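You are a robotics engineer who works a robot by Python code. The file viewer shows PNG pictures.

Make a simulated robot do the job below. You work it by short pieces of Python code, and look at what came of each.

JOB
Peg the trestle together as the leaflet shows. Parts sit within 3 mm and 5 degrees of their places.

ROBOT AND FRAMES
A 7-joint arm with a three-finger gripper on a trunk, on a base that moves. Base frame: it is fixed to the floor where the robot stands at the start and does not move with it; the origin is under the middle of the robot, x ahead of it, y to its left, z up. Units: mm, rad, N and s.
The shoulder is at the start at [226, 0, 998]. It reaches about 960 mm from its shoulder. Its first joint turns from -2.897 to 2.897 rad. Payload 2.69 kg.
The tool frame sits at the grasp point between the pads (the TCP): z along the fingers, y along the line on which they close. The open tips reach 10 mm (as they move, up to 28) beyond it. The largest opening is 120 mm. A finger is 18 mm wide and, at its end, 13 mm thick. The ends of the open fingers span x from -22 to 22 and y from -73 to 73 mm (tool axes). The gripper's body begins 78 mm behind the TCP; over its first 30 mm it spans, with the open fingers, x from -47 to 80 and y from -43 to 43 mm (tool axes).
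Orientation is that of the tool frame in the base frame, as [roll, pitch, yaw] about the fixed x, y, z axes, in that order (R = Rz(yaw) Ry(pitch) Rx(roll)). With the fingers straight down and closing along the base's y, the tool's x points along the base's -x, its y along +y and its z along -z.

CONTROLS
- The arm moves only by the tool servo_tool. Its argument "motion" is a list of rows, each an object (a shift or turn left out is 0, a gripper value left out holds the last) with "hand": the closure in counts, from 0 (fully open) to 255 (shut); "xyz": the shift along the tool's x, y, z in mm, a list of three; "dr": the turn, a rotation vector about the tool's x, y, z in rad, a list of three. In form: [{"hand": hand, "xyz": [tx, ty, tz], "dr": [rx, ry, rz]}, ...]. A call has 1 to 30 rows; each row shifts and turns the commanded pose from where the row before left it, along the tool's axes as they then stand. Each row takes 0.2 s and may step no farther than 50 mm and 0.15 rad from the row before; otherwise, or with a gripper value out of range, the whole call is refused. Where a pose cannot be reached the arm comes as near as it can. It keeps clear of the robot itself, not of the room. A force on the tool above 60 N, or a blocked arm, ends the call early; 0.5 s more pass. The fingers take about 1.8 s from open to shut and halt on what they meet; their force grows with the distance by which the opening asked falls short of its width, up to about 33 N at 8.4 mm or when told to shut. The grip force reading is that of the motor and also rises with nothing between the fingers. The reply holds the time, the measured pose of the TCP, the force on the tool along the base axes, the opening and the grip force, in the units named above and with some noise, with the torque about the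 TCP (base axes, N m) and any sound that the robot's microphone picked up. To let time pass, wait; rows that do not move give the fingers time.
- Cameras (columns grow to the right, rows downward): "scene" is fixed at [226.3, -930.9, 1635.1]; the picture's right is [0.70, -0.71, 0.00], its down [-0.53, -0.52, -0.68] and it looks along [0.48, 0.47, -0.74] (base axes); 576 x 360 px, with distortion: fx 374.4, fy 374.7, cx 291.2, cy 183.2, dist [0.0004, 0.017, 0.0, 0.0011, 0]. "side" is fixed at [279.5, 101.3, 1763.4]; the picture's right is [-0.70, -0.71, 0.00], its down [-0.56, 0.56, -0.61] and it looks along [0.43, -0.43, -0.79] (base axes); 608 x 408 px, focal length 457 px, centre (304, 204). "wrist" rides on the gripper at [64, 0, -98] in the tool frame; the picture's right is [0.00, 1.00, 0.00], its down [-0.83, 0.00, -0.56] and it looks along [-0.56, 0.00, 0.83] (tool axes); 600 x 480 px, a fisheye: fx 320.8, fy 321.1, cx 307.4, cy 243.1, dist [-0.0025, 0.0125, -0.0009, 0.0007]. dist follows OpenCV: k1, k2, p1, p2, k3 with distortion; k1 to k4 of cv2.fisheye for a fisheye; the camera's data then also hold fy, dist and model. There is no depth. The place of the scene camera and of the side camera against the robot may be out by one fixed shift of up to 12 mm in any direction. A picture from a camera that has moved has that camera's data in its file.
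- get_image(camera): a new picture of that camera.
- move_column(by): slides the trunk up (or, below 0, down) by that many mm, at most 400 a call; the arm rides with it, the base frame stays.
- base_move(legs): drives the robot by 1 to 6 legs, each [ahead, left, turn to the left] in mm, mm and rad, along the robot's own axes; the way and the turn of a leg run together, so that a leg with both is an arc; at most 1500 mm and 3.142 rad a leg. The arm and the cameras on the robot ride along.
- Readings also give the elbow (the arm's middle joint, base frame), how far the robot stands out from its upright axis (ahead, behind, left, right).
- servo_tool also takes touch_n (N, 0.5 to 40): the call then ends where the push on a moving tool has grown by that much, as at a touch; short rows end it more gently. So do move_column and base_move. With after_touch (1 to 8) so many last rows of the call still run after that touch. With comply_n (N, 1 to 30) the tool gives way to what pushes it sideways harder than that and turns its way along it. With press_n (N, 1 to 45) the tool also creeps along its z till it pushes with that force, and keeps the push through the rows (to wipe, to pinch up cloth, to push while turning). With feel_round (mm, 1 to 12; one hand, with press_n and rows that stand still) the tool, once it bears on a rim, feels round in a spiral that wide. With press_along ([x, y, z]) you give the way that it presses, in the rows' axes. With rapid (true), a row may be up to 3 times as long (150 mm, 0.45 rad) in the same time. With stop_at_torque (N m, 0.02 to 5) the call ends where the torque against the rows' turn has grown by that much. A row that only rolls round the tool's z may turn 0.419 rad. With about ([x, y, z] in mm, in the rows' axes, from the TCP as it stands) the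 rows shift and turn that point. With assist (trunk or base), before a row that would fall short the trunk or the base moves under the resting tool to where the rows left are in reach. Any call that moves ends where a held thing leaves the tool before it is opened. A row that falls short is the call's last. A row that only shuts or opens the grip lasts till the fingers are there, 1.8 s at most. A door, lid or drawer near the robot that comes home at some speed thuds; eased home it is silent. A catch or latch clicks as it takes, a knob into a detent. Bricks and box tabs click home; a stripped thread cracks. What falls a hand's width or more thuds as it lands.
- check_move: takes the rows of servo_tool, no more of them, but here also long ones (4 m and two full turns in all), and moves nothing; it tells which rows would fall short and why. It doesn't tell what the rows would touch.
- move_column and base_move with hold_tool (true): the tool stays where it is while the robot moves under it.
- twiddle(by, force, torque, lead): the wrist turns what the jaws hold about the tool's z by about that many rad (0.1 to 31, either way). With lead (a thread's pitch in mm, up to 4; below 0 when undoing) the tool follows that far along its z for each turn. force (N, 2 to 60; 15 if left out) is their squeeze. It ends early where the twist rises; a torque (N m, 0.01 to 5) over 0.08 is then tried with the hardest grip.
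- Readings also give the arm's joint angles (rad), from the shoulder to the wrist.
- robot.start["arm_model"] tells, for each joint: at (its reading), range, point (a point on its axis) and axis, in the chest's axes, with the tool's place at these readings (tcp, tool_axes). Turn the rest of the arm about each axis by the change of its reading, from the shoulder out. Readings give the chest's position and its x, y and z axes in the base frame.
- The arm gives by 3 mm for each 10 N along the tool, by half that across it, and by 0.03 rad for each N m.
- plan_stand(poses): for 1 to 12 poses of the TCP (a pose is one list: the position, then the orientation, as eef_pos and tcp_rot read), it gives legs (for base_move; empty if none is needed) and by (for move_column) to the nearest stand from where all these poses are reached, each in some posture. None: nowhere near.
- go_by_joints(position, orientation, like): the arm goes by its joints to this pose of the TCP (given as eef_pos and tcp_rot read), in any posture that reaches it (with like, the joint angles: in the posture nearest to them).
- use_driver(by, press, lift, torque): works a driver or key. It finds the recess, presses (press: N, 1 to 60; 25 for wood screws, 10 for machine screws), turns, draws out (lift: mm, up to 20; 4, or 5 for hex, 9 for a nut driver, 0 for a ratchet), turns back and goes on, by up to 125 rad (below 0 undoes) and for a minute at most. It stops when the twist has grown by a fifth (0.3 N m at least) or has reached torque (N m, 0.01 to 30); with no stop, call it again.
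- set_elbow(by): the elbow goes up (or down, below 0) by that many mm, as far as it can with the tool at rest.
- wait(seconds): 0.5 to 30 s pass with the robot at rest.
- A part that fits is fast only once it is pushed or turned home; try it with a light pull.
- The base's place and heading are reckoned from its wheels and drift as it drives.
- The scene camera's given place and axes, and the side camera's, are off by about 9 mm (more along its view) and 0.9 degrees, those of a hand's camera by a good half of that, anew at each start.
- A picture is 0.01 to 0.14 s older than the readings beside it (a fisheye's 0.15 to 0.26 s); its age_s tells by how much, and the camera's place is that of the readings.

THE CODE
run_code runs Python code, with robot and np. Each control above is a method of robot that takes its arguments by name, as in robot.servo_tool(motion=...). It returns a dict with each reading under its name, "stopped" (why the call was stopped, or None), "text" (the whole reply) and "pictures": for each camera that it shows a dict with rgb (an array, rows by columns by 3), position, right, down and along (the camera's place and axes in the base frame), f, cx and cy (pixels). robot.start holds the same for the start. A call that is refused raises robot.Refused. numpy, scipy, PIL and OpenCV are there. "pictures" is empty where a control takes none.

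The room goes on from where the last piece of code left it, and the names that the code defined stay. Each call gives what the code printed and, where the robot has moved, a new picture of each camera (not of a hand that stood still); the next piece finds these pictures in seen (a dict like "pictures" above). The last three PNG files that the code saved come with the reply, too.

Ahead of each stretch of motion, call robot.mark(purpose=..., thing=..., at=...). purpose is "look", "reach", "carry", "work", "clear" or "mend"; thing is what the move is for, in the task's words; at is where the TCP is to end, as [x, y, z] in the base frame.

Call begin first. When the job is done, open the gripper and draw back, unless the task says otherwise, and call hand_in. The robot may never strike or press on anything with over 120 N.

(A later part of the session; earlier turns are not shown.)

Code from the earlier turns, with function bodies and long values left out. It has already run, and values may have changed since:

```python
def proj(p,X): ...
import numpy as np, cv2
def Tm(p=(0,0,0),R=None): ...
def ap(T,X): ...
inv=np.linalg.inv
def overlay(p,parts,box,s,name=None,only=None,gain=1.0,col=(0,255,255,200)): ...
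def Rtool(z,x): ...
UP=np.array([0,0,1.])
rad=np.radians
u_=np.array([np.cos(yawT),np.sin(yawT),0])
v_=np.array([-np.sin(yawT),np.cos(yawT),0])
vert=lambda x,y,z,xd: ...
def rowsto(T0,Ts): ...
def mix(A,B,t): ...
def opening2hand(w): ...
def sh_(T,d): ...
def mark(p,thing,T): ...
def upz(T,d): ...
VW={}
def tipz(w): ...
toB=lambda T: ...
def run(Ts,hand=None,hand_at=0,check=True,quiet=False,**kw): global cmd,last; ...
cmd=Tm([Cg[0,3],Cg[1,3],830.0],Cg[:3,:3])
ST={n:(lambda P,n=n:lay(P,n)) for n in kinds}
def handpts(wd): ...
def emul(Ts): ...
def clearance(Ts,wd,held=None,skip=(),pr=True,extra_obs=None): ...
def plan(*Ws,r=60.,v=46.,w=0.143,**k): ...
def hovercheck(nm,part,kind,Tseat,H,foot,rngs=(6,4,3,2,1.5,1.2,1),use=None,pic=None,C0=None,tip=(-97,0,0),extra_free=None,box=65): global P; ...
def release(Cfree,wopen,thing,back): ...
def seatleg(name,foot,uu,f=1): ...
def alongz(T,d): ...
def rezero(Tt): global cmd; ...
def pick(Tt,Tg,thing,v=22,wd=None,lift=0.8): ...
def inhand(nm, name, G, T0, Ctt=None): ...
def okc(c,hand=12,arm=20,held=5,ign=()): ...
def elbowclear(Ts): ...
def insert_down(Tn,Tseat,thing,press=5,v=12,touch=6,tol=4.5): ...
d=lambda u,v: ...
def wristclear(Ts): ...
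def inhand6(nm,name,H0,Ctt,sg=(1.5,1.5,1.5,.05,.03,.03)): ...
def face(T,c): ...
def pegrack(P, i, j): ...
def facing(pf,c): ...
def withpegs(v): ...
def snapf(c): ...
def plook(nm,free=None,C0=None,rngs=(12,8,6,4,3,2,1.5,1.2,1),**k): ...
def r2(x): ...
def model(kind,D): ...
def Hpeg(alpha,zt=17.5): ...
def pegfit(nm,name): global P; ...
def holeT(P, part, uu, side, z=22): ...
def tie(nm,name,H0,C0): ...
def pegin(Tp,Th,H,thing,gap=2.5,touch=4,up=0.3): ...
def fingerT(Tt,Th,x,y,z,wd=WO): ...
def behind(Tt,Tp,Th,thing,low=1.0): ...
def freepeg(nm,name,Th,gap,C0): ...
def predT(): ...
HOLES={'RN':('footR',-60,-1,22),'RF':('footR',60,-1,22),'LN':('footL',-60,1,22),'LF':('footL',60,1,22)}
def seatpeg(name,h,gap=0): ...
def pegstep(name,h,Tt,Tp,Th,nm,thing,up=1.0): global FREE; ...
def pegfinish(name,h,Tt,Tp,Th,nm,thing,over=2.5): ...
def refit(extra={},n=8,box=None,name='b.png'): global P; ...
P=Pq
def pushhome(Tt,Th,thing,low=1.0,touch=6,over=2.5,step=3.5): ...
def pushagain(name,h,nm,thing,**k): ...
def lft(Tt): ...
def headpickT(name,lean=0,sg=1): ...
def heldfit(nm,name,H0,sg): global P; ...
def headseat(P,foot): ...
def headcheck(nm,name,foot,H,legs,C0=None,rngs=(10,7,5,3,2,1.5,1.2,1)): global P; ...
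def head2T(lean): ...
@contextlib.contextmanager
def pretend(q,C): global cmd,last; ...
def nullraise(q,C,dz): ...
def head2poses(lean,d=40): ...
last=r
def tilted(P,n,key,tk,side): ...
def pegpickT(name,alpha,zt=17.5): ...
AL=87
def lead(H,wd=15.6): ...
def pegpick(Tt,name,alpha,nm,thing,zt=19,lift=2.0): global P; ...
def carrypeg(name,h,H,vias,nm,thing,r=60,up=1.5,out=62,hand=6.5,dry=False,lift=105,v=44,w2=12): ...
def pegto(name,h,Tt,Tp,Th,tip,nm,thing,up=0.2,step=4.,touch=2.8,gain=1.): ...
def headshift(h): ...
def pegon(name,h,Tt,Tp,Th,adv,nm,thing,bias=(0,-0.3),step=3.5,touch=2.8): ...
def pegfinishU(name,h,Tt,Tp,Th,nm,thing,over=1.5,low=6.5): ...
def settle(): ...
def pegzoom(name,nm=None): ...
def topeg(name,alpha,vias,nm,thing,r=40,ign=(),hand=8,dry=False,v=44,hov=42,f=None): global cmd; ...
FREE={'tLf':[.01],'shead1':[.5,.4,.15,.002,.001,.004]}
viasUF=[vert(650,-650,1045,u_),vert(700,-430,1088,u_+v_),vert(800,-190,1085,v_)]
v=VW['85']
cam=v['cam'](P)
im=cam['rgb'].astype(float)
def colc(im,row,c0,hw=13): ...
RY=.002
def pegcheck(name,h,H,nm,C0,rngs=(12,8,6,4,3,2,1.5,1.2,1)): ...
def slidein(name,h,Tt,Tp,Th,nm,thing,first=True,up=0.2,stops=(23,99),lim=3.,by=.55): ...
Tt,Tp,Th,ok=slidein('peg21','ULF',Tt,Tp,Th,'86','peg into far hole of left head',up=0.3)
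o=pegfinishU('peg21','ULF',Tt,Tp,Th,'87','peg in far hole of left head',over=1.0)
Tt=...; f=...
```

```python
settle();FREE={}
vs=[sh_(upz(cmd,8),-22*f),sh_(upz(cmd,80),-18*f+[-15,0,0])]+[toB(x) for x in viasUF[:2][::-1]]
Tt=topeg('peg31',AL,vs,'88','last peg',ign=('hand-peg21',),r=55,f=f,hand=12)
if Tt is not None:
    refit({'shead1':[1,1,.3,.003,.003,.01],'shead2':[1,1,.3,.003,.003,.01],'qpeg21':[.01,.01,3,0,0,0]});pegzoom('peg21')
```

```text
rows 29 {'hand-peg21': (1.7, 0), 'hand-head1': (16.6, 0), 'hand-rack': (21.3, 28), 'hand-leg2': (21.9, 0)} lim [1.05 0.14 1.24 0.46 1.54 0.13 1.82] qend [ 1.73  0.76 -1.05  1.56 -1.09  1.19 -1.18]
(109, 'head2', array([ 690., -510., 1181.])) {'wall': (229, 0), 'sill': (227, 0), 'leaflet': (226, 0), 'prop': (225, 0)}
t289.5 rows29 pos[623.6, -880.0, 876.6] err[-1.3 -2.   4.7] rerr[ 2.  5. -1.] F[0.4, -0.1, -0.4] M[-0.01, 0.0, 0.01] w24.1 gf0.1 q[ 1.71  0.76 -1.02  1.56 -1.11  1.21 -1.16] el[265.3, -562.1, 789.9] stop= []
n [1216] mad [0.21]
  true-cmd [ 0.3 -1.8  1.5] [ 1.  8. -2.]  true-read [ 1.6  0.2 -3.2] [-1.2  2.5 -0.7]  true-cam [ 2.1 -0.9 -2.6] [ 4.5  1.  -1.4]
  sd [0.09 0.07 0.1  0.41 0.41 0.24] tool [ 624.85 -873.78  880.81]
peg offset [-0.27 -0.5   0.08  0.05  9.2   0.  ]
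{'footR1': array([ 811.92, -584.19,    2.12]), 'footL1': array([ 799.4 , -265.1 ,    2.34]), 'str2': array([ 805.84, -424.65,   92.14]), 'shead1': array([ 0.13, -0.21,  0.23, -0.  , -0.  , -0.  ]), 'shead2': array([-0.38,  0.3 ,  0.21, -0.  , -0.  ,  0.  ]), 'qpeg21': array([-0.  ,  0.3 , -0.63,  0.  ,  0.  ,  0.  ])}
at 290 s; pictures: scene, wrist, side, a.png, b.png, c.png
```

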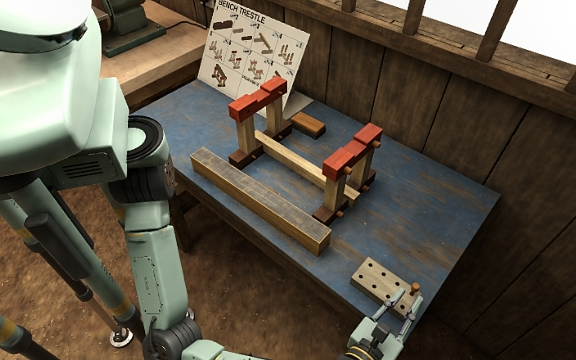

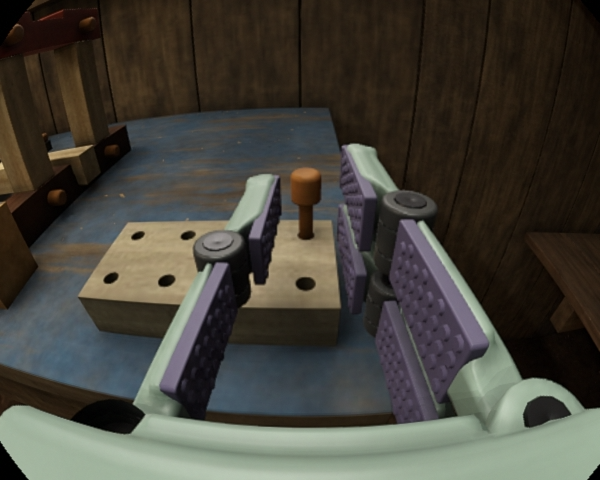

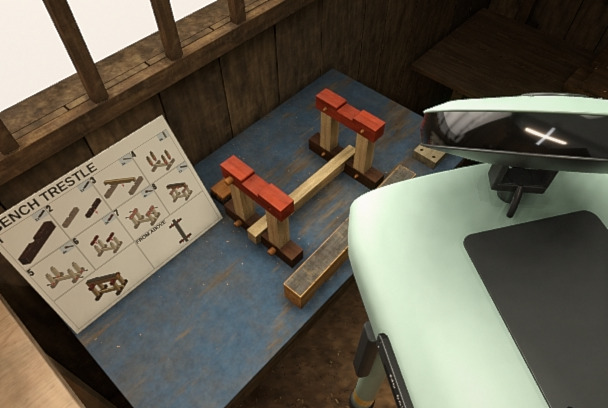

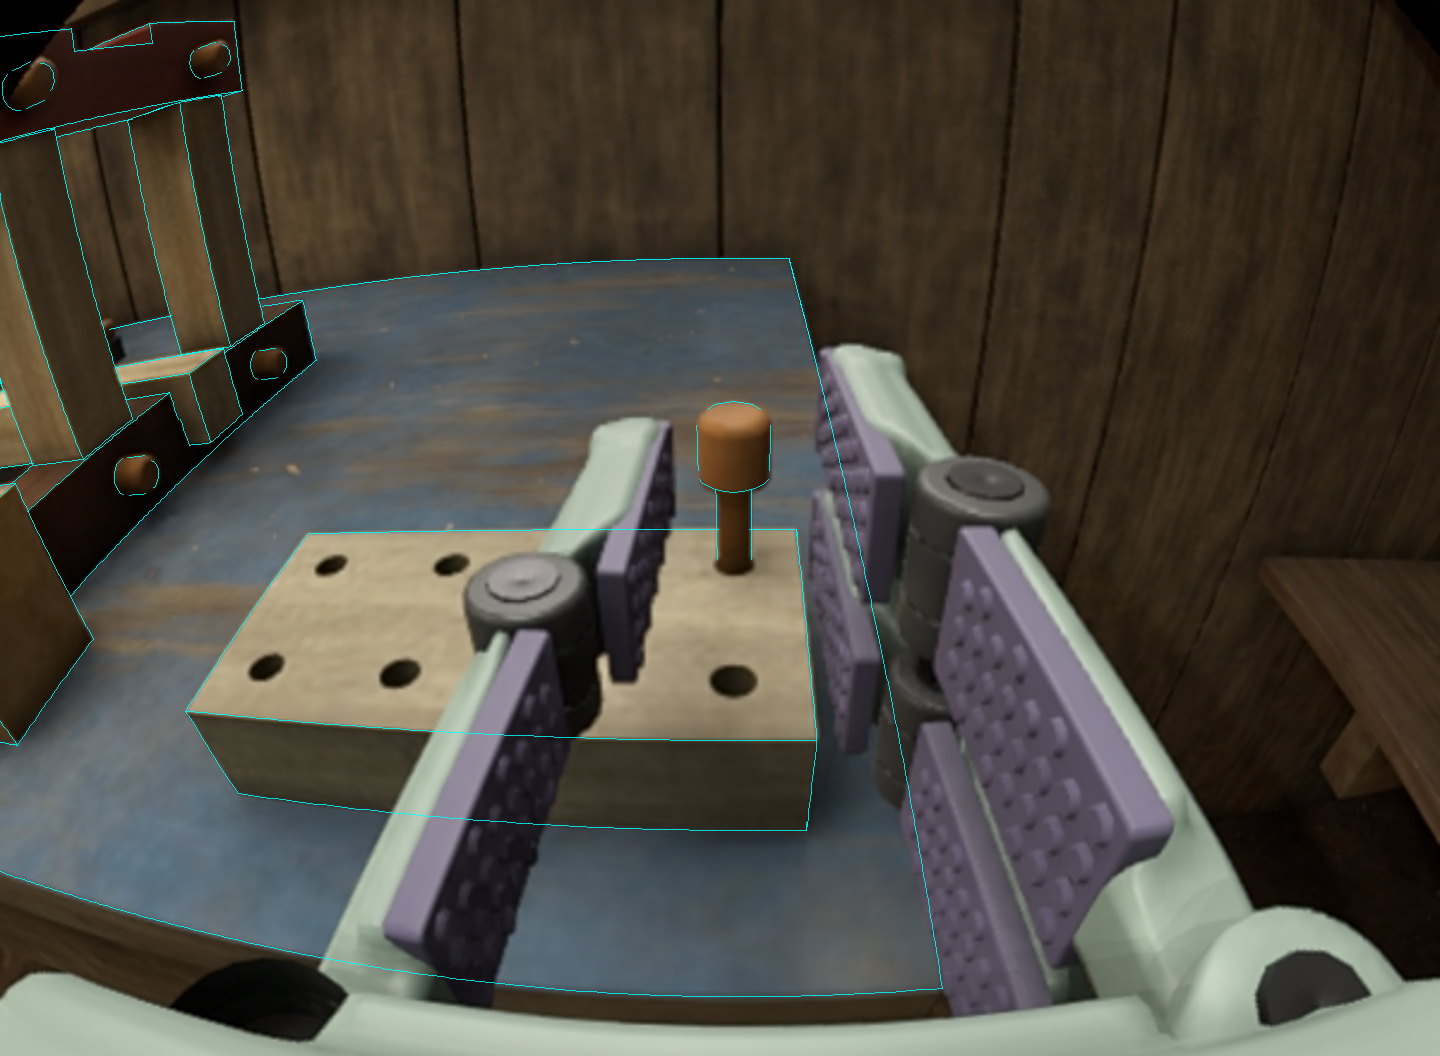

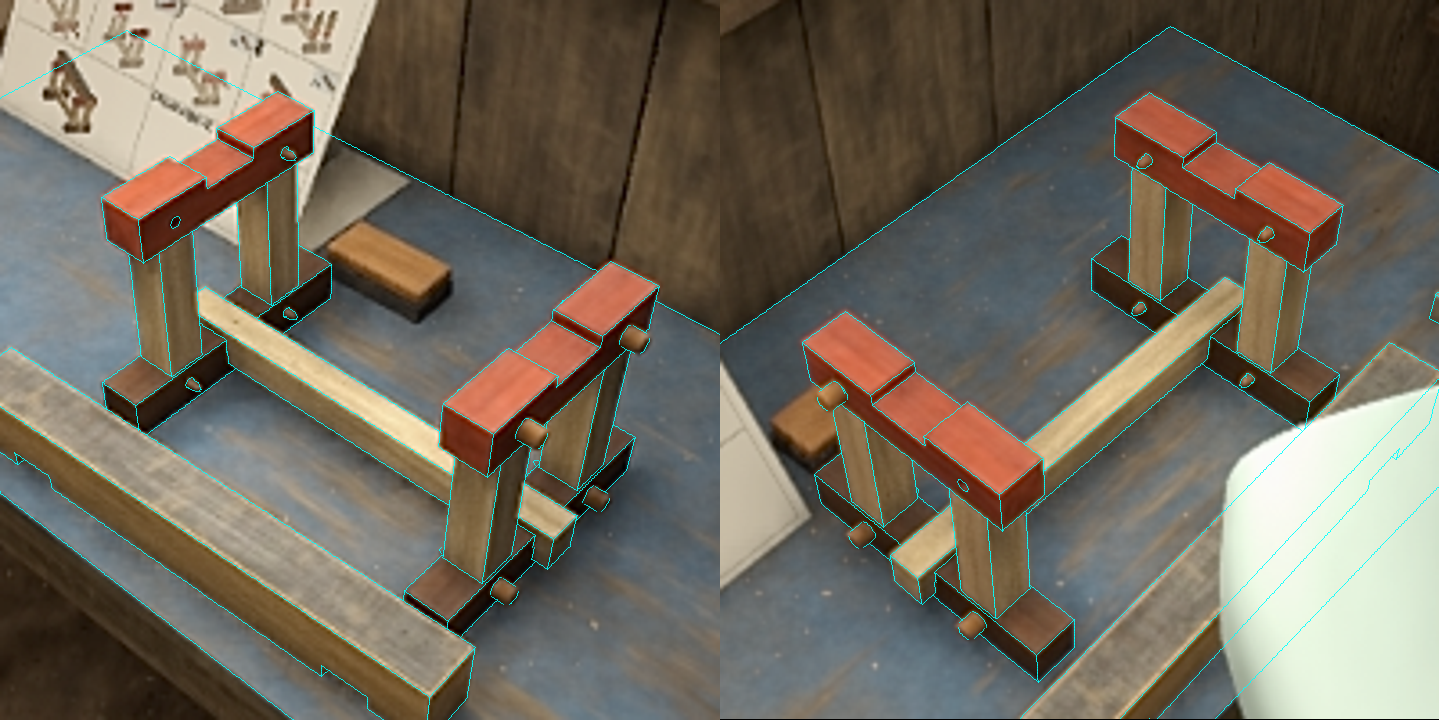

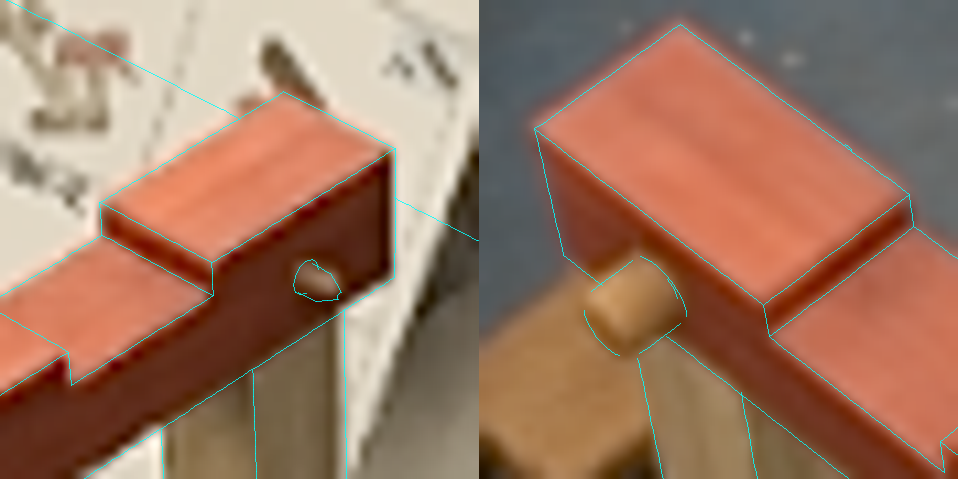

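```python
P['qpeg21'][2]=0;settle()
Tt,H=pegpick(Tt,'peg31',AL,'89','last peg',lift=1.3)
FREE={'tLf':[.01],'shead1':[.5,.4,.15,.002,.001,.004]};RY=.004
viasUN=[vert(650,-650,1045,u_),vert(690,-430,1082,u_+v_),vert(728,-190,1080,v_)]
if H is not None and abs(ap(H,[0,0,-7.5])-[-6,0,19]).max()<2.5:
    o=carrypeg('peg31','ULN',H,viasUN,'90','peg to near hole of left head',up=-0.5,out=62,r=70,w2=25)
    if o:Tt,Tp,Th=o
```

```text
t291.6 rows5 pos[665.9, -877.3, 870.8] err[-0.2 -1.8  4.1] rerr[ 2.  5. -1.] F[0.1, 0.2, 0.3] M[-0.01, 0.01, 0.0] w24.1 gf0.0 q[ 1.65  0.75 -1.03  1.57 -1.14  1.13 -1.15] el[279.4, -568.8, 786.7] stop= []
n [1124] mad [0.21]
  true-cmd [-1.7 -1.7  1.3] [ 1.5  9.7 -2.2]  true-read [-1.5  0.1 -2.9] [-0.7  4.2 -1. ]  true-cam [-1.1  0.1 -2.1] [3.2 3.  0.3]
  sd [0.07 0.06 0.07 0.4  0.37 0.25] tool [ 664.02 -870.53  875.36]
before grip [-6.98  0.21 21.04]
t292.4 rowsNone pos[665.9, -877.3, 870.9] err[-0.2 -1.8  4.2] rerr[ 2.  5. -0.] F[-0.3, 0.4, 0.5] M[-0.01, 0.0, 0.0] w16.0 gf31.1 q[ 1.65  0.75 -1.03  1.57 -1.14  1.13 -1.14] el[279.4, -568.8, 786.7] stop= ['mean force: [0.18, -0.1, -0.02]']
n [1072] mad [0.21]
  true-cmd [ 0.6 -1.9  1.6] [ 1.7 10.1 -2.7]  true-read [ 0.7 -0.1 -2.6] [-0.4  4.6 -2.4]  true-cam [ 1.1 -0.2 -1.8] [ 3.7  3.4 -0. ]
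  sd [0.08 0.06 0.08 0.42 0.41 0.27] tool [ 666.22 -870.76  875.7 ]
head centre [-7.42  0.46 19.1 ] axis [-998.  -17.   63.] lead [  7.5 -99.   10.7]
rows 28 {'held-rack': (-13.1, 0), 'held-table': (13.3, 0), 'held-head1': (15.3, 27), 'hand-rack': (22.3, 0), 'held-leg1': (22.6, 27)} lim [1.15 0.18 1.36 0.41 1.57 0.19 1.87] qend [ 0.07  1.92 -1.2   2.06 -1.09  1.77 -0.09]
(105, 'head2', array([ 692., -508., 1181.])) {'wall': (336, 26), 'sill': (325, 27), 'leaflet': (309, 27), 'prop': (309, 27)}
[[685.0, -867.0, 818.0], [685.0, -867.0, 847.0], [682.0, -862.0, 888.0], [672.0, -844.0, 915.0]]
t298.5 rows28 pos[748.5, -178.3, 1006.3] err[ 3. -1.  3.] rerr[ 0.  8. -4.] F[0.2, 1.0, 0.3] M[0.02, 0.01, -0.01] w16.0 gf32.7 q[ 0.09  1.98 -1.23  2.04 -1.05  1.73 -0.13] el[685.9, -517.5, 1189.9] stop= []
n [1174] mad [0.25]
  true-cmd [ 4.1 -0.8 -0.2] [-2.7  5.2 -0.9]  true-read [ 1.   0.1 -3.2] [-2.8 -2.3  3.2]  true-cam [ 1.4  0.5 -5. ] [-0.1 -2.4 -1.5]
  sd [0.16 0.18 0.1  0.49 0.46 0.32] tool [ 738.95 -170.4  1010.57]
slip [ 0.08  0.06 -0.08 -0.89  0.98  0.  ] {'tLf': array([1.3]), 'shead1': array([ 0.6,  0.3, -0.1,  0.9, -1.2, -5.3])}
head [ -2.85   0.73 -60.66] tip [-3.03  0.53 -8.16]
at 298 s; pictures: scene, wrist, side, a.png, b.png
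```

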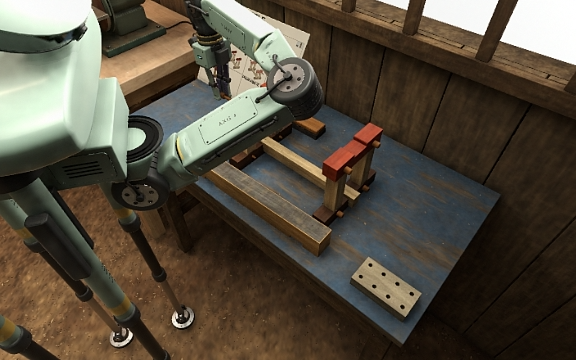

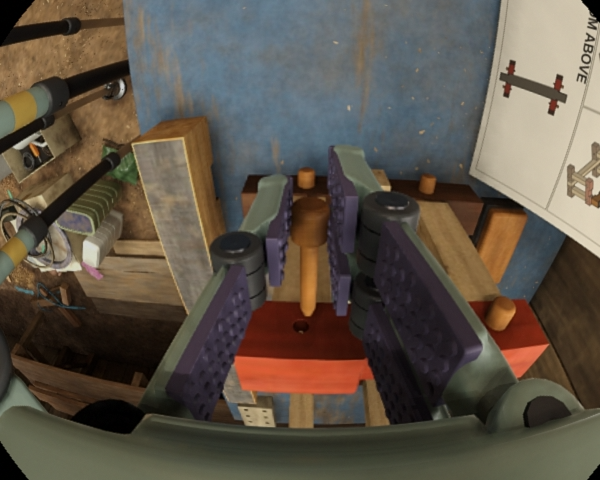

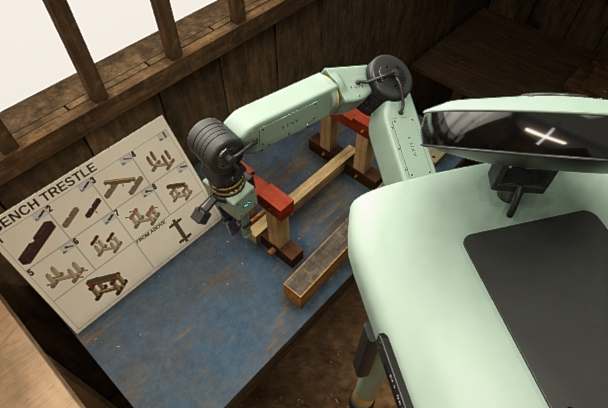

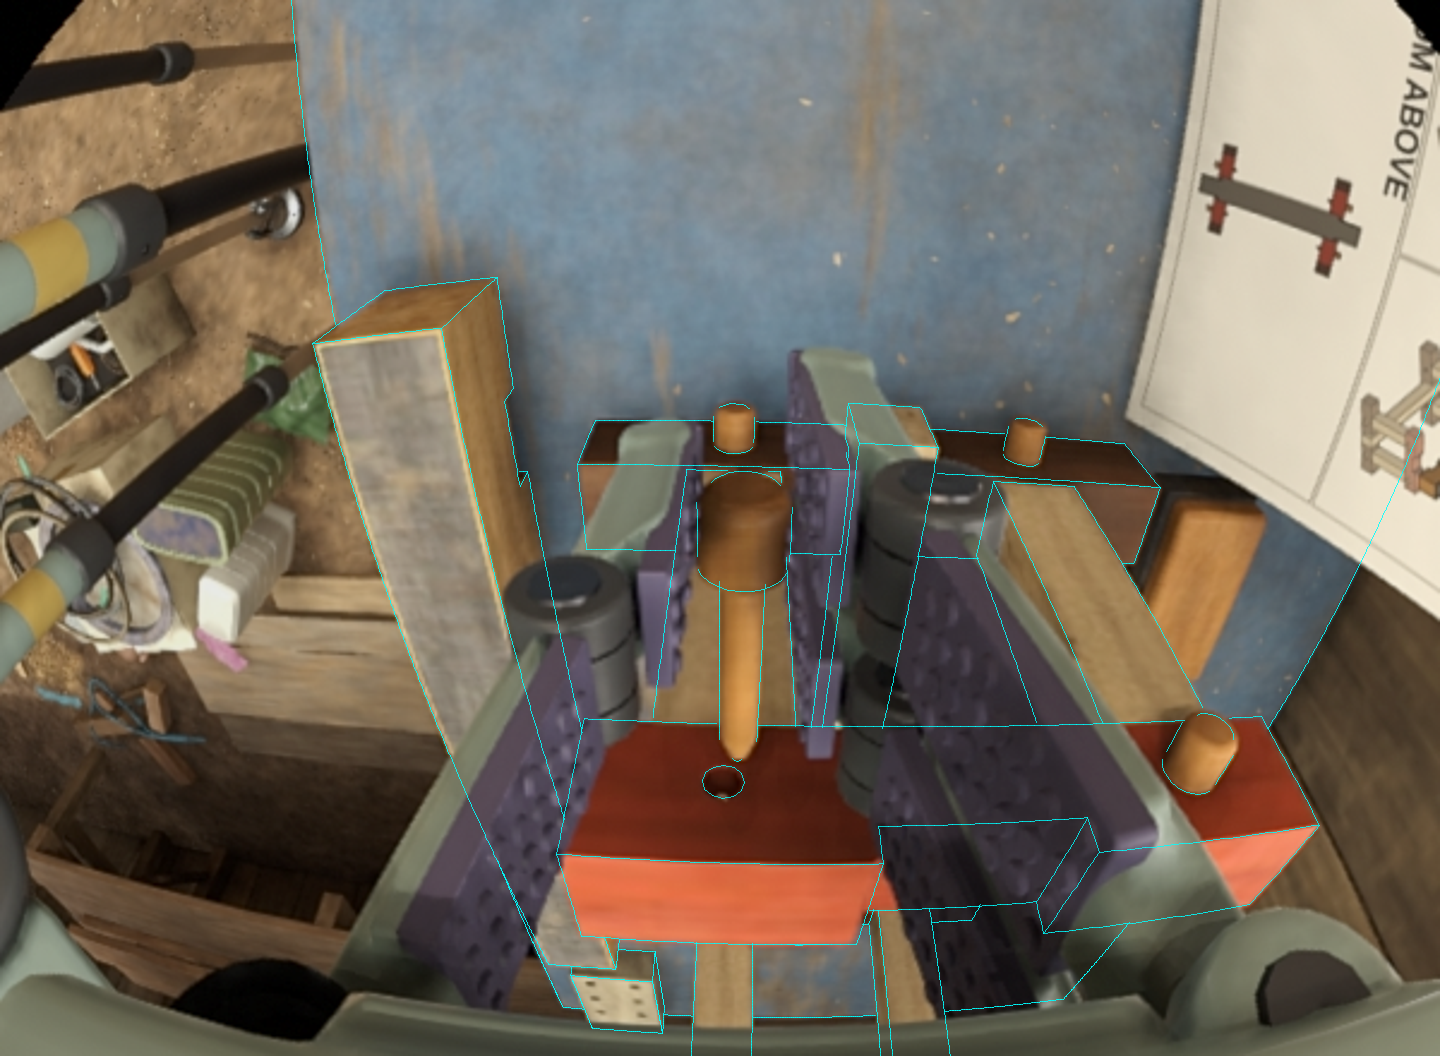

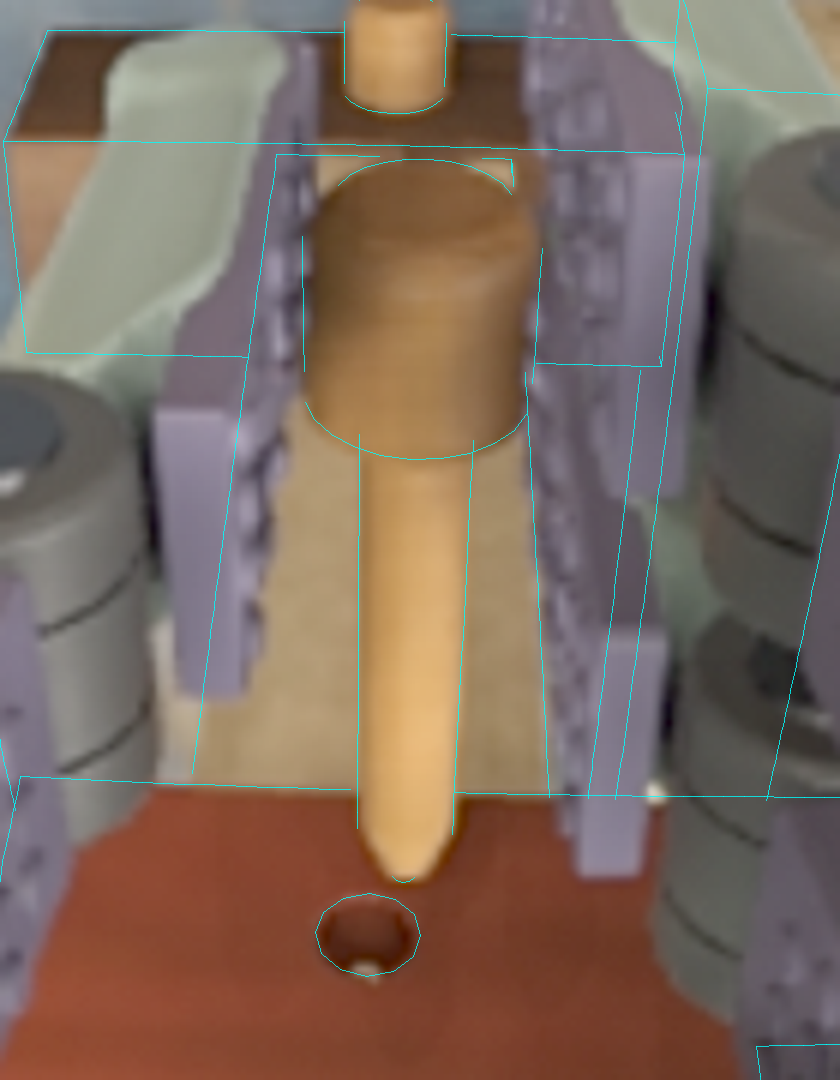

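```python
RY=.002
Tt,Tp,Th,ok=slidein('peg31','ULN',Tt,Tp,Th,'91','peg into near hole of left head',up=0.0);print(ok)
if ok:
    o=pegfinishU('peg31','ULN',Tt,Tp,Th,'92','peg in near hole of left head',over=1.0)
    if o:Tt,f,r=o
```

```text
t299.6 rows4 pos[747.7, -192.0, 1006.3] err[ 5.  -3.   2.4] rerr[ 0.  8. -4.] F[-0.1, -0.6, -0.3] M[0.03, -0.02, -0.04] w16.0 gf32.9 q[ 0.13  1.97 -1.22  2.06 -1.05  1.73 -0.14] el[681.1, -527.0, 1188.8] stop= []
n [1244] mad [0.26]
  true-cmd [ 4.4  0.9 -0.9] [-4.8  4.6 -1.5]  true-read [-0.6  3.8 -3.3] [-4.9 -2.9  2.6]  true-cam [ 0.3  3.6 -3.3] [-2.3 -1.3 -1.7]
  sd [0.19 0.18 0.09 0.49 0.56 0.35] tool [ 736.66 -180.48 1010.38]
slip [-0.02  0.05 -0.   -0.6  -0.21  0.  ] {'tLf': array([-0.]), 'shead1': array([ 0.5,  0.1, -0.2,  0.9, -1.6, -7.5])}
head [ -0.21   0.73 -50.46] tip [-0.49  0.52  2.04]
head shift -0.6
lateral fix [0.48 0.03]
t301.2 rows6 pos[747.5, -212.0, 1005.9] err[ 4.9 -2.   2. ] rerr[-1.  6. -3.] F[-0.2, 0.6, -0.4] M[-0.01, 0.01, 0.05] w16.0 gf33.0 q[ 0.19  1.95 -1.19  2.09 -1.05  1.75 -0.17] el[673.4, -546.5, 1181.9] stop= []
n [1386] mad [0.25]
  true-cmd [ 3.8 -0.2 -0.2] [-3.   4.2 -1.1]  true-read [-1.1  1.7 -2.3] [-2.2 -2.3  1.9]  true-cam [ 1.5 -0.7 -3.7] [-1.5 -3.3 -2.2]
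  sd [0.19 0.16 0.08 0.44 0.54 0.34] tool [ 736.33 -202.51 1011.05]
slip [ 0.04  0.02  0.03 -0.13 -0.16  0.  ] {'tLf': array([-1.1]), 'shead1': array([ 0.5, -0.3, -0.2,  0.9, -2. , -4.4])}
head [  0.76  -0.06 -28.82] tip [ 0.62 -0.11 23.68]
head shift -0.2
lateral fix [-0.65  0.65]
t302.9 rows6 pos[747.0, -232.4, 1007.2] err[ 3.3 -3.1  4. ] rerr[-1.  6. -4.] F[-1.2, -0.2, -0.1] M[0.04, 0.02, 0.0] w16.0 gf32.9 q[ 0.24  1.94 -1.17  2.11 -1.06  1.76 -0.2 ] el[661.1, -564.3, 1177.0] stop= []
n [1548] mad [0.25]
  true-cmd [ 3.9 -1.   0.4] [-3.   5.2 -1.9]  true-read [ 0.6  2.1 -3.6] [-2.2 -1.2  2. ]  true-cam [ 0.8 -0.3 -3.6] [-1.2 -1.8 -3.7]
  sd [0.17 0.14 0.08 0.37 0.5  0.32] tool [ 737.8  -222.52 1011.01]
slip [ 0.02 -0.01  0.06 -0.03 -0.22  0.  ] {'tLf': array([-0.6]), 'shead1': array([ 0.4, -0.3, -0.2,  1.3, -2.8, -0.9])}
head [-0.1  -0.08 -9.1 ] tip [-0.03 -0.17 43.4 ]
head shift 0.2
True
t303.7 rowsNone pos[747.4, -232.1, 1006.3] err[ 3.7 -2.8  3.1] rerr[-2.  5. -5.] F[0.1, 0.5, -0.7] M[-0.02, -0.02, 0.0] w24.4 gf0.1 q[ 0.24  1.94 -1.18  2.11 -1.06  1.76 -0.2 ] el[661.1, -564.3, 1177.0] stop= ['mean force: [-0.21, -0.05, -0.09]']
t305.2 rows5 pos[729.9, -206.2, 1006.7] err[ 4.8 -3.3  2.4] rerr[-2.  5. -5.] F[-0.1, -0.5, -0.6] M[0.04, 0.02, -0.01] w24.4 gf0.1 q[ 0.18  1.97 -1.18  2.13 -1.02  1.73 -0.12] el[671.8, -544.2, 1188.9] stop= []
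n [1346] mad [0.25]
  true-cmd [ 4.6 -1.2 -0.2] [-4.3  3.4 -2.3]  true-read [-0.3  2.1 -2.6] [-2.6 -2.   2.6]  true-cam [ 0.9  0.5 -3.6] [-1.2 -5.7 -2.7]
  sd [0.2  0.17 0.09 0.45 0.57 0.37] tool [ 719.44 -196.62 1011.54]
peg [-0.3   0.24 -8.19] corner [ -0.56   6.82 -28.38] head shift 0.2
t307.0 rows7 pos[729.8, -219.2, 1006.9] err[ 4.9 -1.9  2.3] rerr[-1.  5. -3.] F[0.1, 1.2, 0.7] M[-0.01, 0.01, 0.02] w24.4 gf0.3 q[ 0.22  1.96 -1.16  2.14 -1.02  1.74 -0.14] el[663.7, -551.6, 1187.0] stop= []
cmd beyond home 1.0
n [1419] mad [0.25]
  true-cmd [ 4.7 -0.8  0.1] [-3.5  5.3 -2.3]  true-read [-0.3  1.1 -2.2] [-2.8 -0.1  0.6]  true-cam [ 0.   0.9 -3.9] [-0.7 -3.1 -3. ]
  sd [0.2  0.16 0.08 0.4  0.56 0.36] tool [ 719.52 -210.63 1012.14]
corner [ -0.12   6.64 -16.29] head shift 2.2
at 307 s; pictures: scene, wrist, side, a.png, b.png
```

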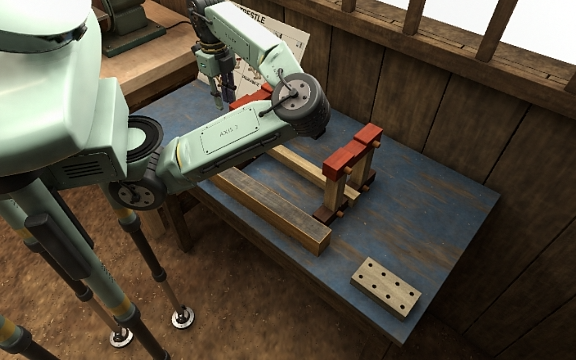

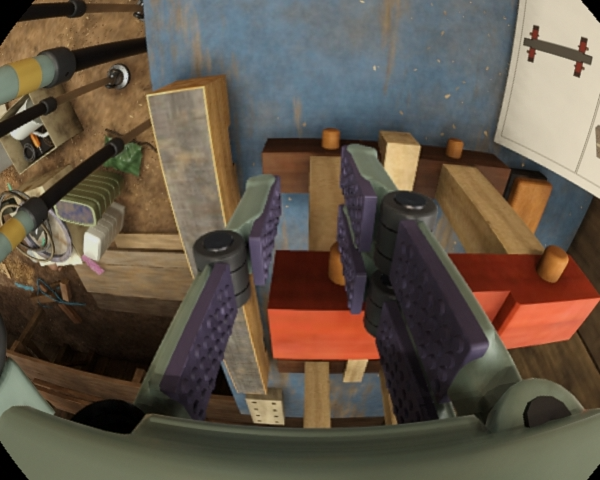

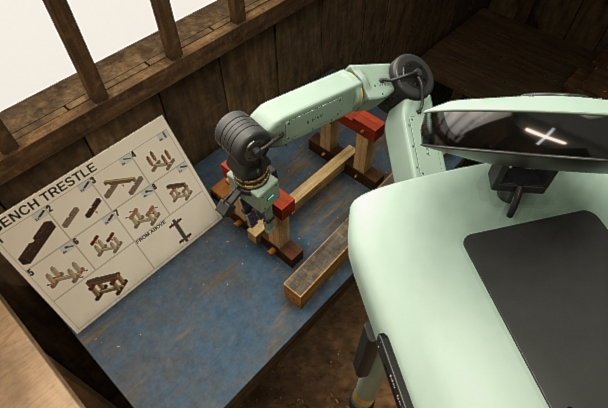

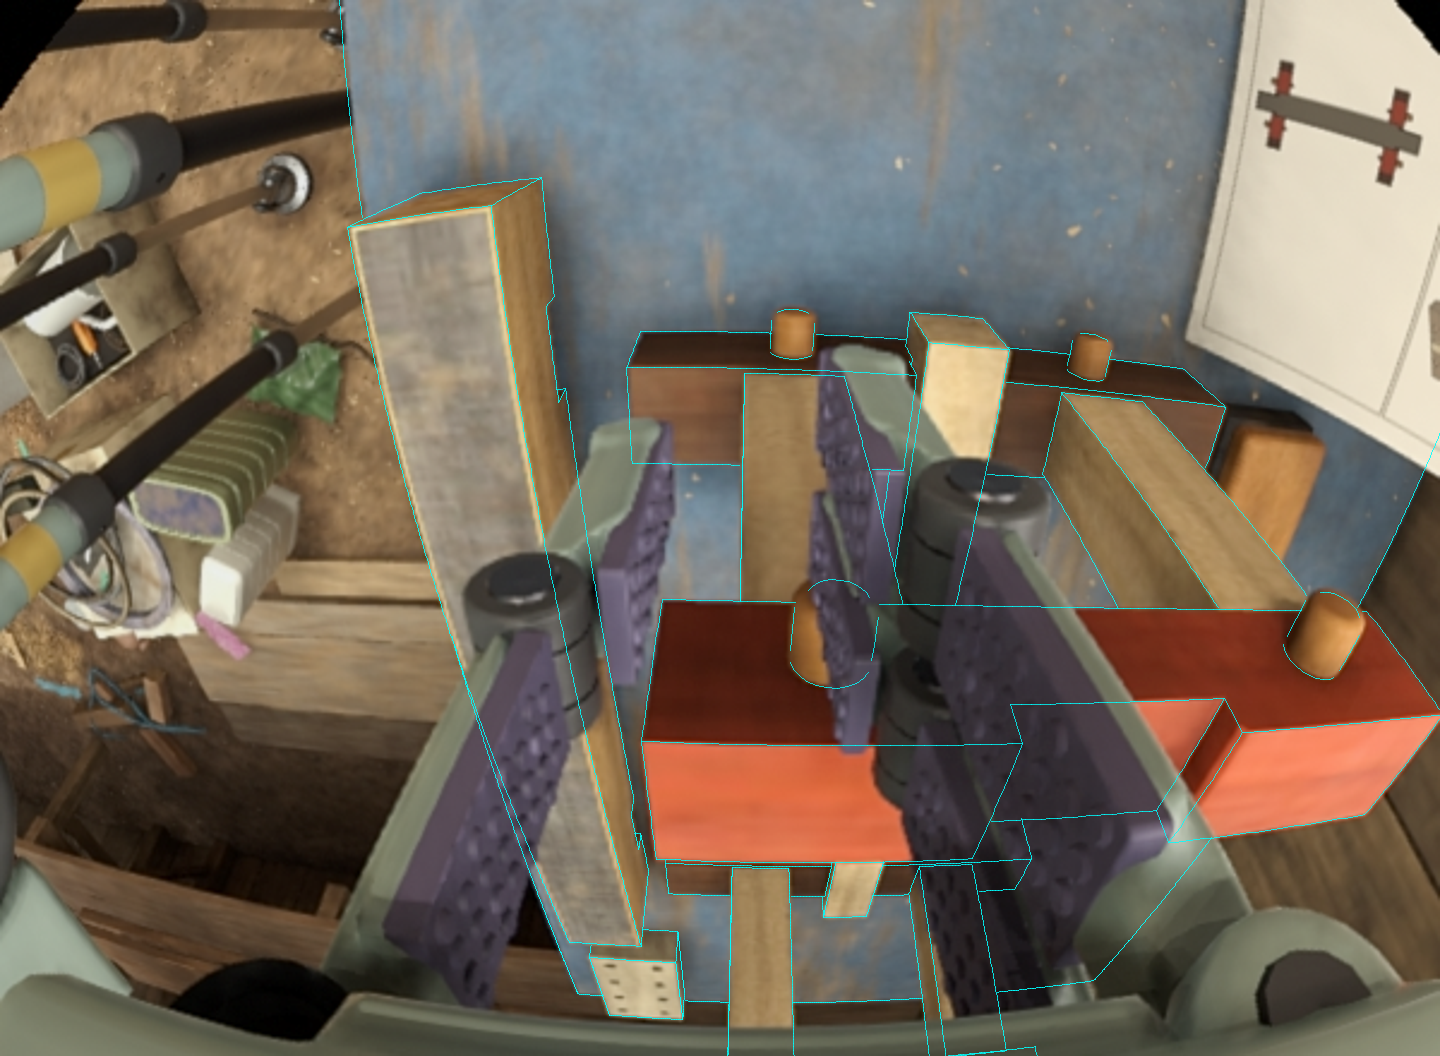

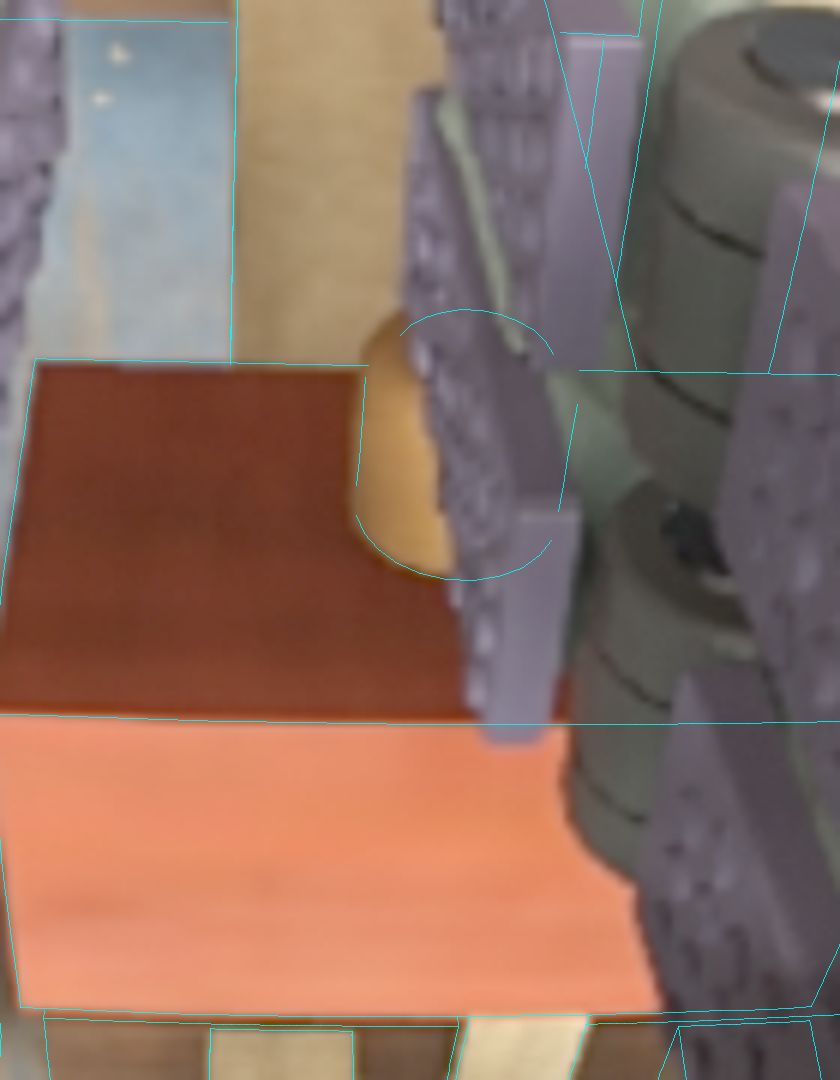

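```python
settle()
print(ST['beam'](P)[1],P['bW'],P['bH'])
def beampickT(a,depth=44):
    Tb=ST['beam'](P)[1];x=Tb[:3,0]*np.sign(Tb[1,0]);R=Rtool(-UP*np.cos(rad(a))+x*np.sin(rad(a)),x)
    c=ap(Tb,[0,0,P['bH']-depth/2]);return Tm(c-R[:,2]*(tipz(51)-depth/2),R)
def beamseat(P):
    a=ST['head1'](P)[1];b=ST['head2'](P)[1];pa=ap(a,[0,0,16]);pb=ap(b,[0,0,16]);x=(pa-pb)/np.linalg.norm(pa-pb)
    y=np.cross(UP,x);y/=np.linalg.norm(y);return Tm((pa+pb)/2,np.c_[x,y,np.cross(x,y)])
print(beamseat(P))
def beamroute(a):
    Tg=beampickT(a);Wh=toB(upz(Tg,85))
    pre=[sh_(cmd,-2*f),sh_(cmd,-5.5*f)]
    with pretend(np.array(last['joint angles']),pre[-1]):
        Ts=pre+plan(sh_(cmd,-26*f),Tm(toB(Tm([642,-200,1005]))[:3,3],mix(cmd,Wh,.25)[:3,:3]),Tm(toB(Tm([632,-340,975]))[:3,3],mix(cmd,Wh,.8)[:3,:3]),Wh,r=45,v=44)
    return Tg,Wh,Ts
for a in(10,18,25,32):
    Tg,Wh,Ts=beamroute(a);T2=Ts+[toB(upz(Tg,40)),toB(Tg)];print('--',a)
    c=clearance(T2,68,skip=('pegs',));print(elbowclear(T2));print(robot.check_move(motion=rowsto(cmd,T2))['text'][:300])
    q=emul(T2)[-1][0];Hb=inv(Tg)@ST['beam'](P)[1];Ts_=beamseat(P)
    with pretend(q,toB(Tg)):
        Wp=toB(upz(Ts_,24+12)@inv(Hb));T3=plan(upz(cmd,245),upz(Wp,14),Wp,r=25,v=40)
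        c=clearance(T3,51,held=('beam',Hb),skip=('pegs','beam'));print(elbowclear(T3))
    T4=(T2+T3);print(robot.check_move(motion=rowsto(cmd,T4[::-1][::2][::-1]))['text'][:300])
```

```text
[[  -0.08   -1.      0.    631.8 ]
 [   1.     -0.08    0.   -417.81]
 [   0.      0.      1.    804.66]
 [   0.      0.      0.      1.  ]] 51.38316994999927 63.84205015786129
[[  -0.04   -1.      0.    805.66]
 [   1.     -0.04    0.   -424.65]
 [   0.      0.      1.    990.66]
 [   0.      0.      0.      1.  ]]
-- 10
rows 14 {'hand-peg31': (4.8, 0), 'hand-head1': (7.3, 5), 'hand-beam': (8.3, 12), 'hand-table': (19.0, 13), 'hand-leg1': (24.6, 0)} lim [ 1.68  0.24  1.2  -0.02  1.49  0.21  2.23] qend [ 1.18  1.38 -1.37  2.59 -1.37  1.72 -0.77]
(97, 'head2', array([ 592., -642., 1108.]))
would fall short: row 14 (row 14: joint 4 at its end (1 is at the shoulder); short by 18.0 mm and 0.0 rad; the last pose is in reach with the trunk moved by -50.0 mm; with assist the robot looks for a place from which the rows are in reach)
rows 13 {'held-table': (6.2, 0), 'held-head1': (12.0, 12), 'held-head2': (12.0, 12), 'held-footR': (20.6, 1), 'hand-table': (22.6, 0)} lim [ 1.69  0.22  1.24 -0.02  1.53  0.2   2.1 ] qend [ 0.75  1.92 -1.14  1.82 -0.96  1.76 -0.9 ]
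(189, 'head2', array([ 522., -653., 1182.]))
every row is in reach
-- 18
rows 14 {'hand-peg31': (4.8, 0), 'hand-head1': (5.8, 5), 'hand-beam': (8.3, 12), 'hand-table': (16.7, 13), 'hand-leg1': (24.6, 0)} lim [1.63 0.24 1.21 0.03 1.54 0.21 2.14] qend [ 1.24  1.27 -1.36  2.54 -1.32  1.74 -0.86]
(90, 'head2', array([ 582., -652., 1085.]))
every row is in reach
rows 13 {'held-table': (6.2, 0), 'held-head1': (12.0, 12), 'held-head2': (12.0, 12), 'hand-table': (20.3, 0), 'held-footR': (20.6, 1)} lim [1.64 0.28 1.25 0.03 1.58 0.21 2.06] qend [ 0.78  1.87 -1.13  1.8  -0.89  1.73 -0.94]
(185, 'head2', array([ 514., -663., 1165.]))
every row is in reach
-- 25
rows 14 {'hand-head1': (4.5, 5), 'hand-peg31': (4.8, 0), 'hand-beam': (8.3, 12), 'hand-table': (15.0, 13), 'hand-leg1': (24.6, 0)} lim [1.58 0.24 1.2  0.05 1.59 0.21 2.07] qend [ 1.28  1.19 -1.36  2.49 -1.27  1.76 -0.93]
(89, 'head2', array([ 572., -660., 1066.]))
every row is in reach
rows 13 {'held-table': (6.2, 0), 'held-head1': (12.0, 12), 'held-head2': (12.0, 12), 'hand-table': (18.8, 0), 'held-footR': (20.6, 1)} lim [1.59 0.37 1.24 0.08 1.63 0.22 2.06] qend [ 0.78  1.78 -1.1   1.78 -0.87  1.73 -0.94]
(169, 'head2', array([ 516., -672., 1134.]))
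every row is in reach
-- 32
rows 14 {'hand-head1': (3.2, 5), 'hand-peg31': (4.8, 0), 'hand-beam': (8.3, 12), 'hand-table': (13.8, 13), 'hand-leg1': (24.6, 0), 'arm-head2': (33.7, 13)} lim [1.54 0.24 1.19 0.06 1.64 0.2  2.01] qend [ 1.32  1.12 -1.38  2.44 -1.22  1.76 -1.  ]
(82, 'head2', array([ 611., -630., 1104.]))
every row is in reach
rows 13 {'held-table': (6.2, 0), 'held-head1': (12.0, 12), 'held-head2': (12.0, 12), 'hand-table': (17.7, 0), 'held-footR': (20.6, 1), 'arm-head2': (39.1, 0)} lim [1.55 0.46 1.22 0.13 1.68 0.23 2.02] qend [ 0.78  1.69 -1.07  1.76 -0.84  1.73 -0.94]
(155, 'head2', array([ 517., -679., 1104.]))
every row is in reach
at 307 s; pictures: scene, wrist, side
```

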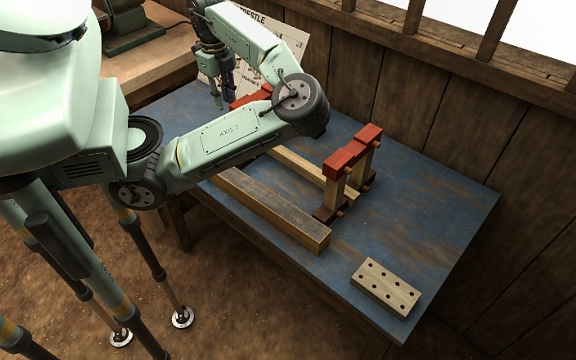

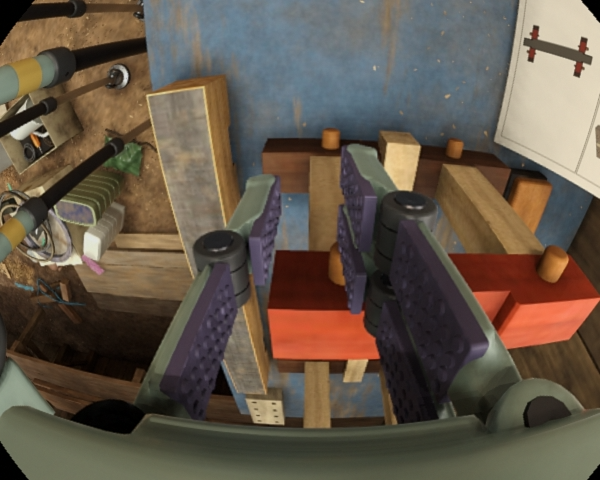

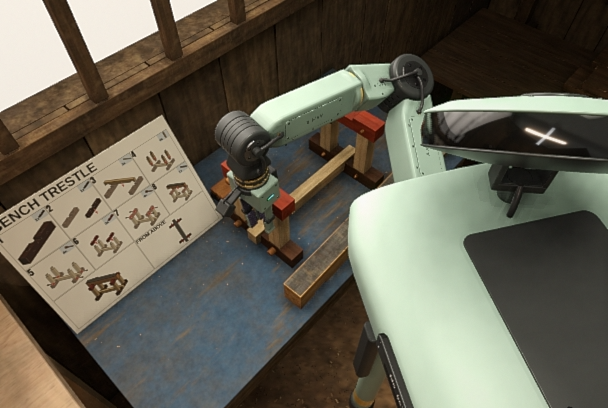

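```python
def beamroute(a):
    Tg=beampickT(a);Wh=toB(upz(Tg,80))
    pre=[sh_(cmd,-2*f),sh_(cmd,-5.5*f)]
    with pretend(np.array(last['joint angles']),pre[-1]):
        Ts=pre+plan(sh_(upz(cmd,8),-22*f),sh_(upz(cmd,66),-16*f+[-15,0,0]),Tm(toB(Tm([675,-345,1068]))[:3,3],mix(cmd,Wh,.6)[:3,:3]),toB(sh_(upz(Tg,125),[14,0,0])),Wh,r=45,v=44)
    return Tg,Wh,Ts
for a in(24,28):
    Tg,Wh,Ts=beamroute(a);T2=Ts+[toB(upz(Tg,40)),toB(Tg)];print('--',a)
    c=clearance(T2,68,skip=('pegs',));print(elbowclear(T2));print(robot.check_move(motion=rowsto(cmd,T2))['text'][:300])
    print([round(e[0][3],2) for e in emul(T2)])
```

```text
-- 24
rows 16 {'hand-peg31': (4.8, 0), 'hand-beam': (8.3, 14), 'hand-table': (15.2, 15), 'hand-head1': (16.8, 0), 'hand-leg1': (24.6, 0)} lim [1.58 0.18 1.2  0.07 1.59 0.17 2.08] qend [ 1.28  1.21 -1.37  2.5  -1.28  1.74 -0.93]
(110, 'head2', array([ 675., -533., 1185.]))
every row is in reach
[np.float64(2.16), np.float64(2.16), np.float64(2.14), np.float64(2.1), np.float64(2.09), np.float64(2.16), np.float64(2.21), np.float64(2.24), np.float64(2.28), np.float64(2.33), np.float64(2.37), np.float64(2.41), np.float64(2.43), np.float64(2.45), np.float64(2.48), np.float64(2.5)]
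-- 28
rows 16 {'hand-peg31': (4.8, 0), 'hand-beam': (8.3, 14), 'hand-table': (14.5, 15), 'hand-head1': (16.8, 0), 'hand-leg1': (24.6, 0), 'arm-head2': (43.1, 15)} lim [1.56 0.19 1.2  0.1  1.61 0.18 2.04] qend [ 1.3   1.16 -1.37  2.47 -1.25  1.75 -0.96]
(110, 'head2', array([ 675., -533., 1185.]))
every row is in reach
[np.float64(2.16), np.float64(2.16), np.float64(2.14), np.float64(2.1), np.float64(2.09), np.float64(2.16), np.float64(2.21), np.float64(2.24), np.float64(2.28), np.float64(2.32), np.float64(2.35), np.float64(2.39), np.float64(2.41), np.float64(2.43), np.float64(2.46), np.float64(2.47)]
at 307 s; pictures: scene, wrist, side
```

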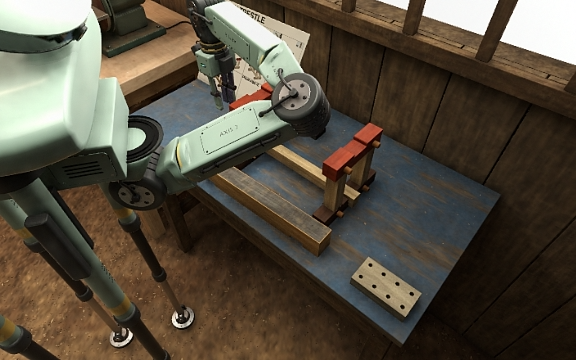

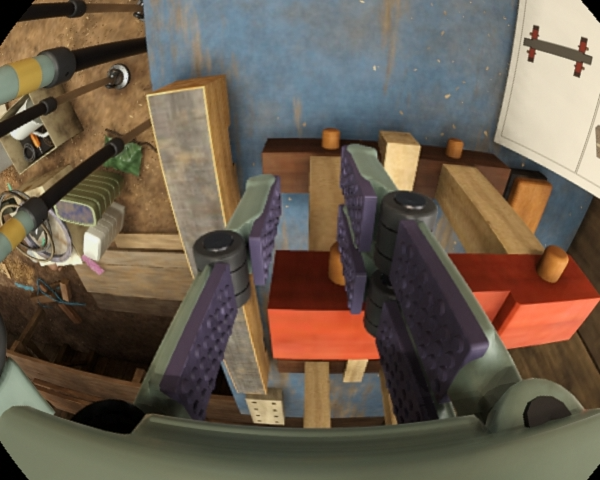

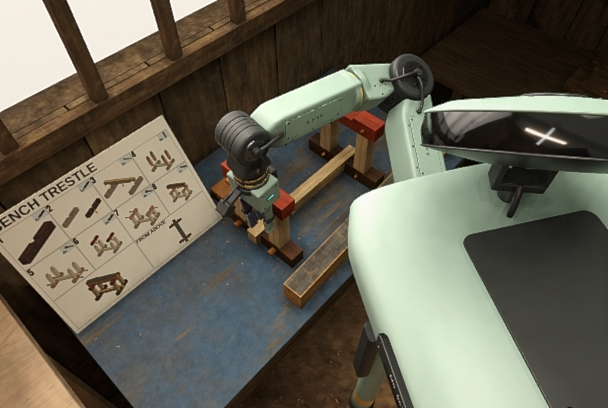

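```python
AB=25;Tg,Wh,Ts=beamroute(AB)
mark('reach','top beam',Wh);run(Ts,hand=opening2hand(68),hand_at=6)
Tt=plook('93',free={'beam0':[3,3,1]});print(P['beam0'])
refit({'shead1':[1,1,.3,.003,.003,.01],'shead2':[1,1,.3,.003,.003,.01],'qpeg31':[.01,.01,3,0,0,0]});pegzoom('peg31')
```

```text
t310.3 rows14 pos[641.5, -427.1, 926.8] err[ 2.6 -1.6  4.4] rerr[-3.  9. -5.] F[-0.6, 0.9, -0.4] M[0.0, 0.02, -0.02] w68.1 gf0.0 q[ 1.22  1.41 -1.15  2.43 -0.99  1.7  -0.87] el[365.1, -701.6, 994.4] stop= []
n [845] mad [0.16]
  true-cmd [ 2.9 -0.9  2.7] [-2.3 10.1 -2. ]  true-read [ 0.2  0.6 -1.8] [0.7 0.6 2.9]  true-cam [ 1.8  0.3 -3.8] [ 2.   4.7 -1.9]
  sd [0.15 0.21 0.1  0.6  0.63 0.38] tool [ 634.77 -420.27  932.44]
[ 631.04 -417.87   94.36]
{'footR1': array([ 811.92, -584.11,    2.03]), 'footL1': array([ 799.42, -265.15,    2.38]), 'str2': array([ 805.88, -424.68,   92.14]), 'shead1': array([ 0.09, -0.34,  0.25, -0.  , -0.  ,  0.  ]), 'shead2': array([-0.36,  0.24,  0.16, -0.  , -0.  ,  0.  ]), 'qpeg31': array([ 0.  ,  0.3 , -0.39,  0.  ,  0.  ,  0.  ])}
at 310 s; pictures: scene, wrist, side, a.png, b.png, c.png
```

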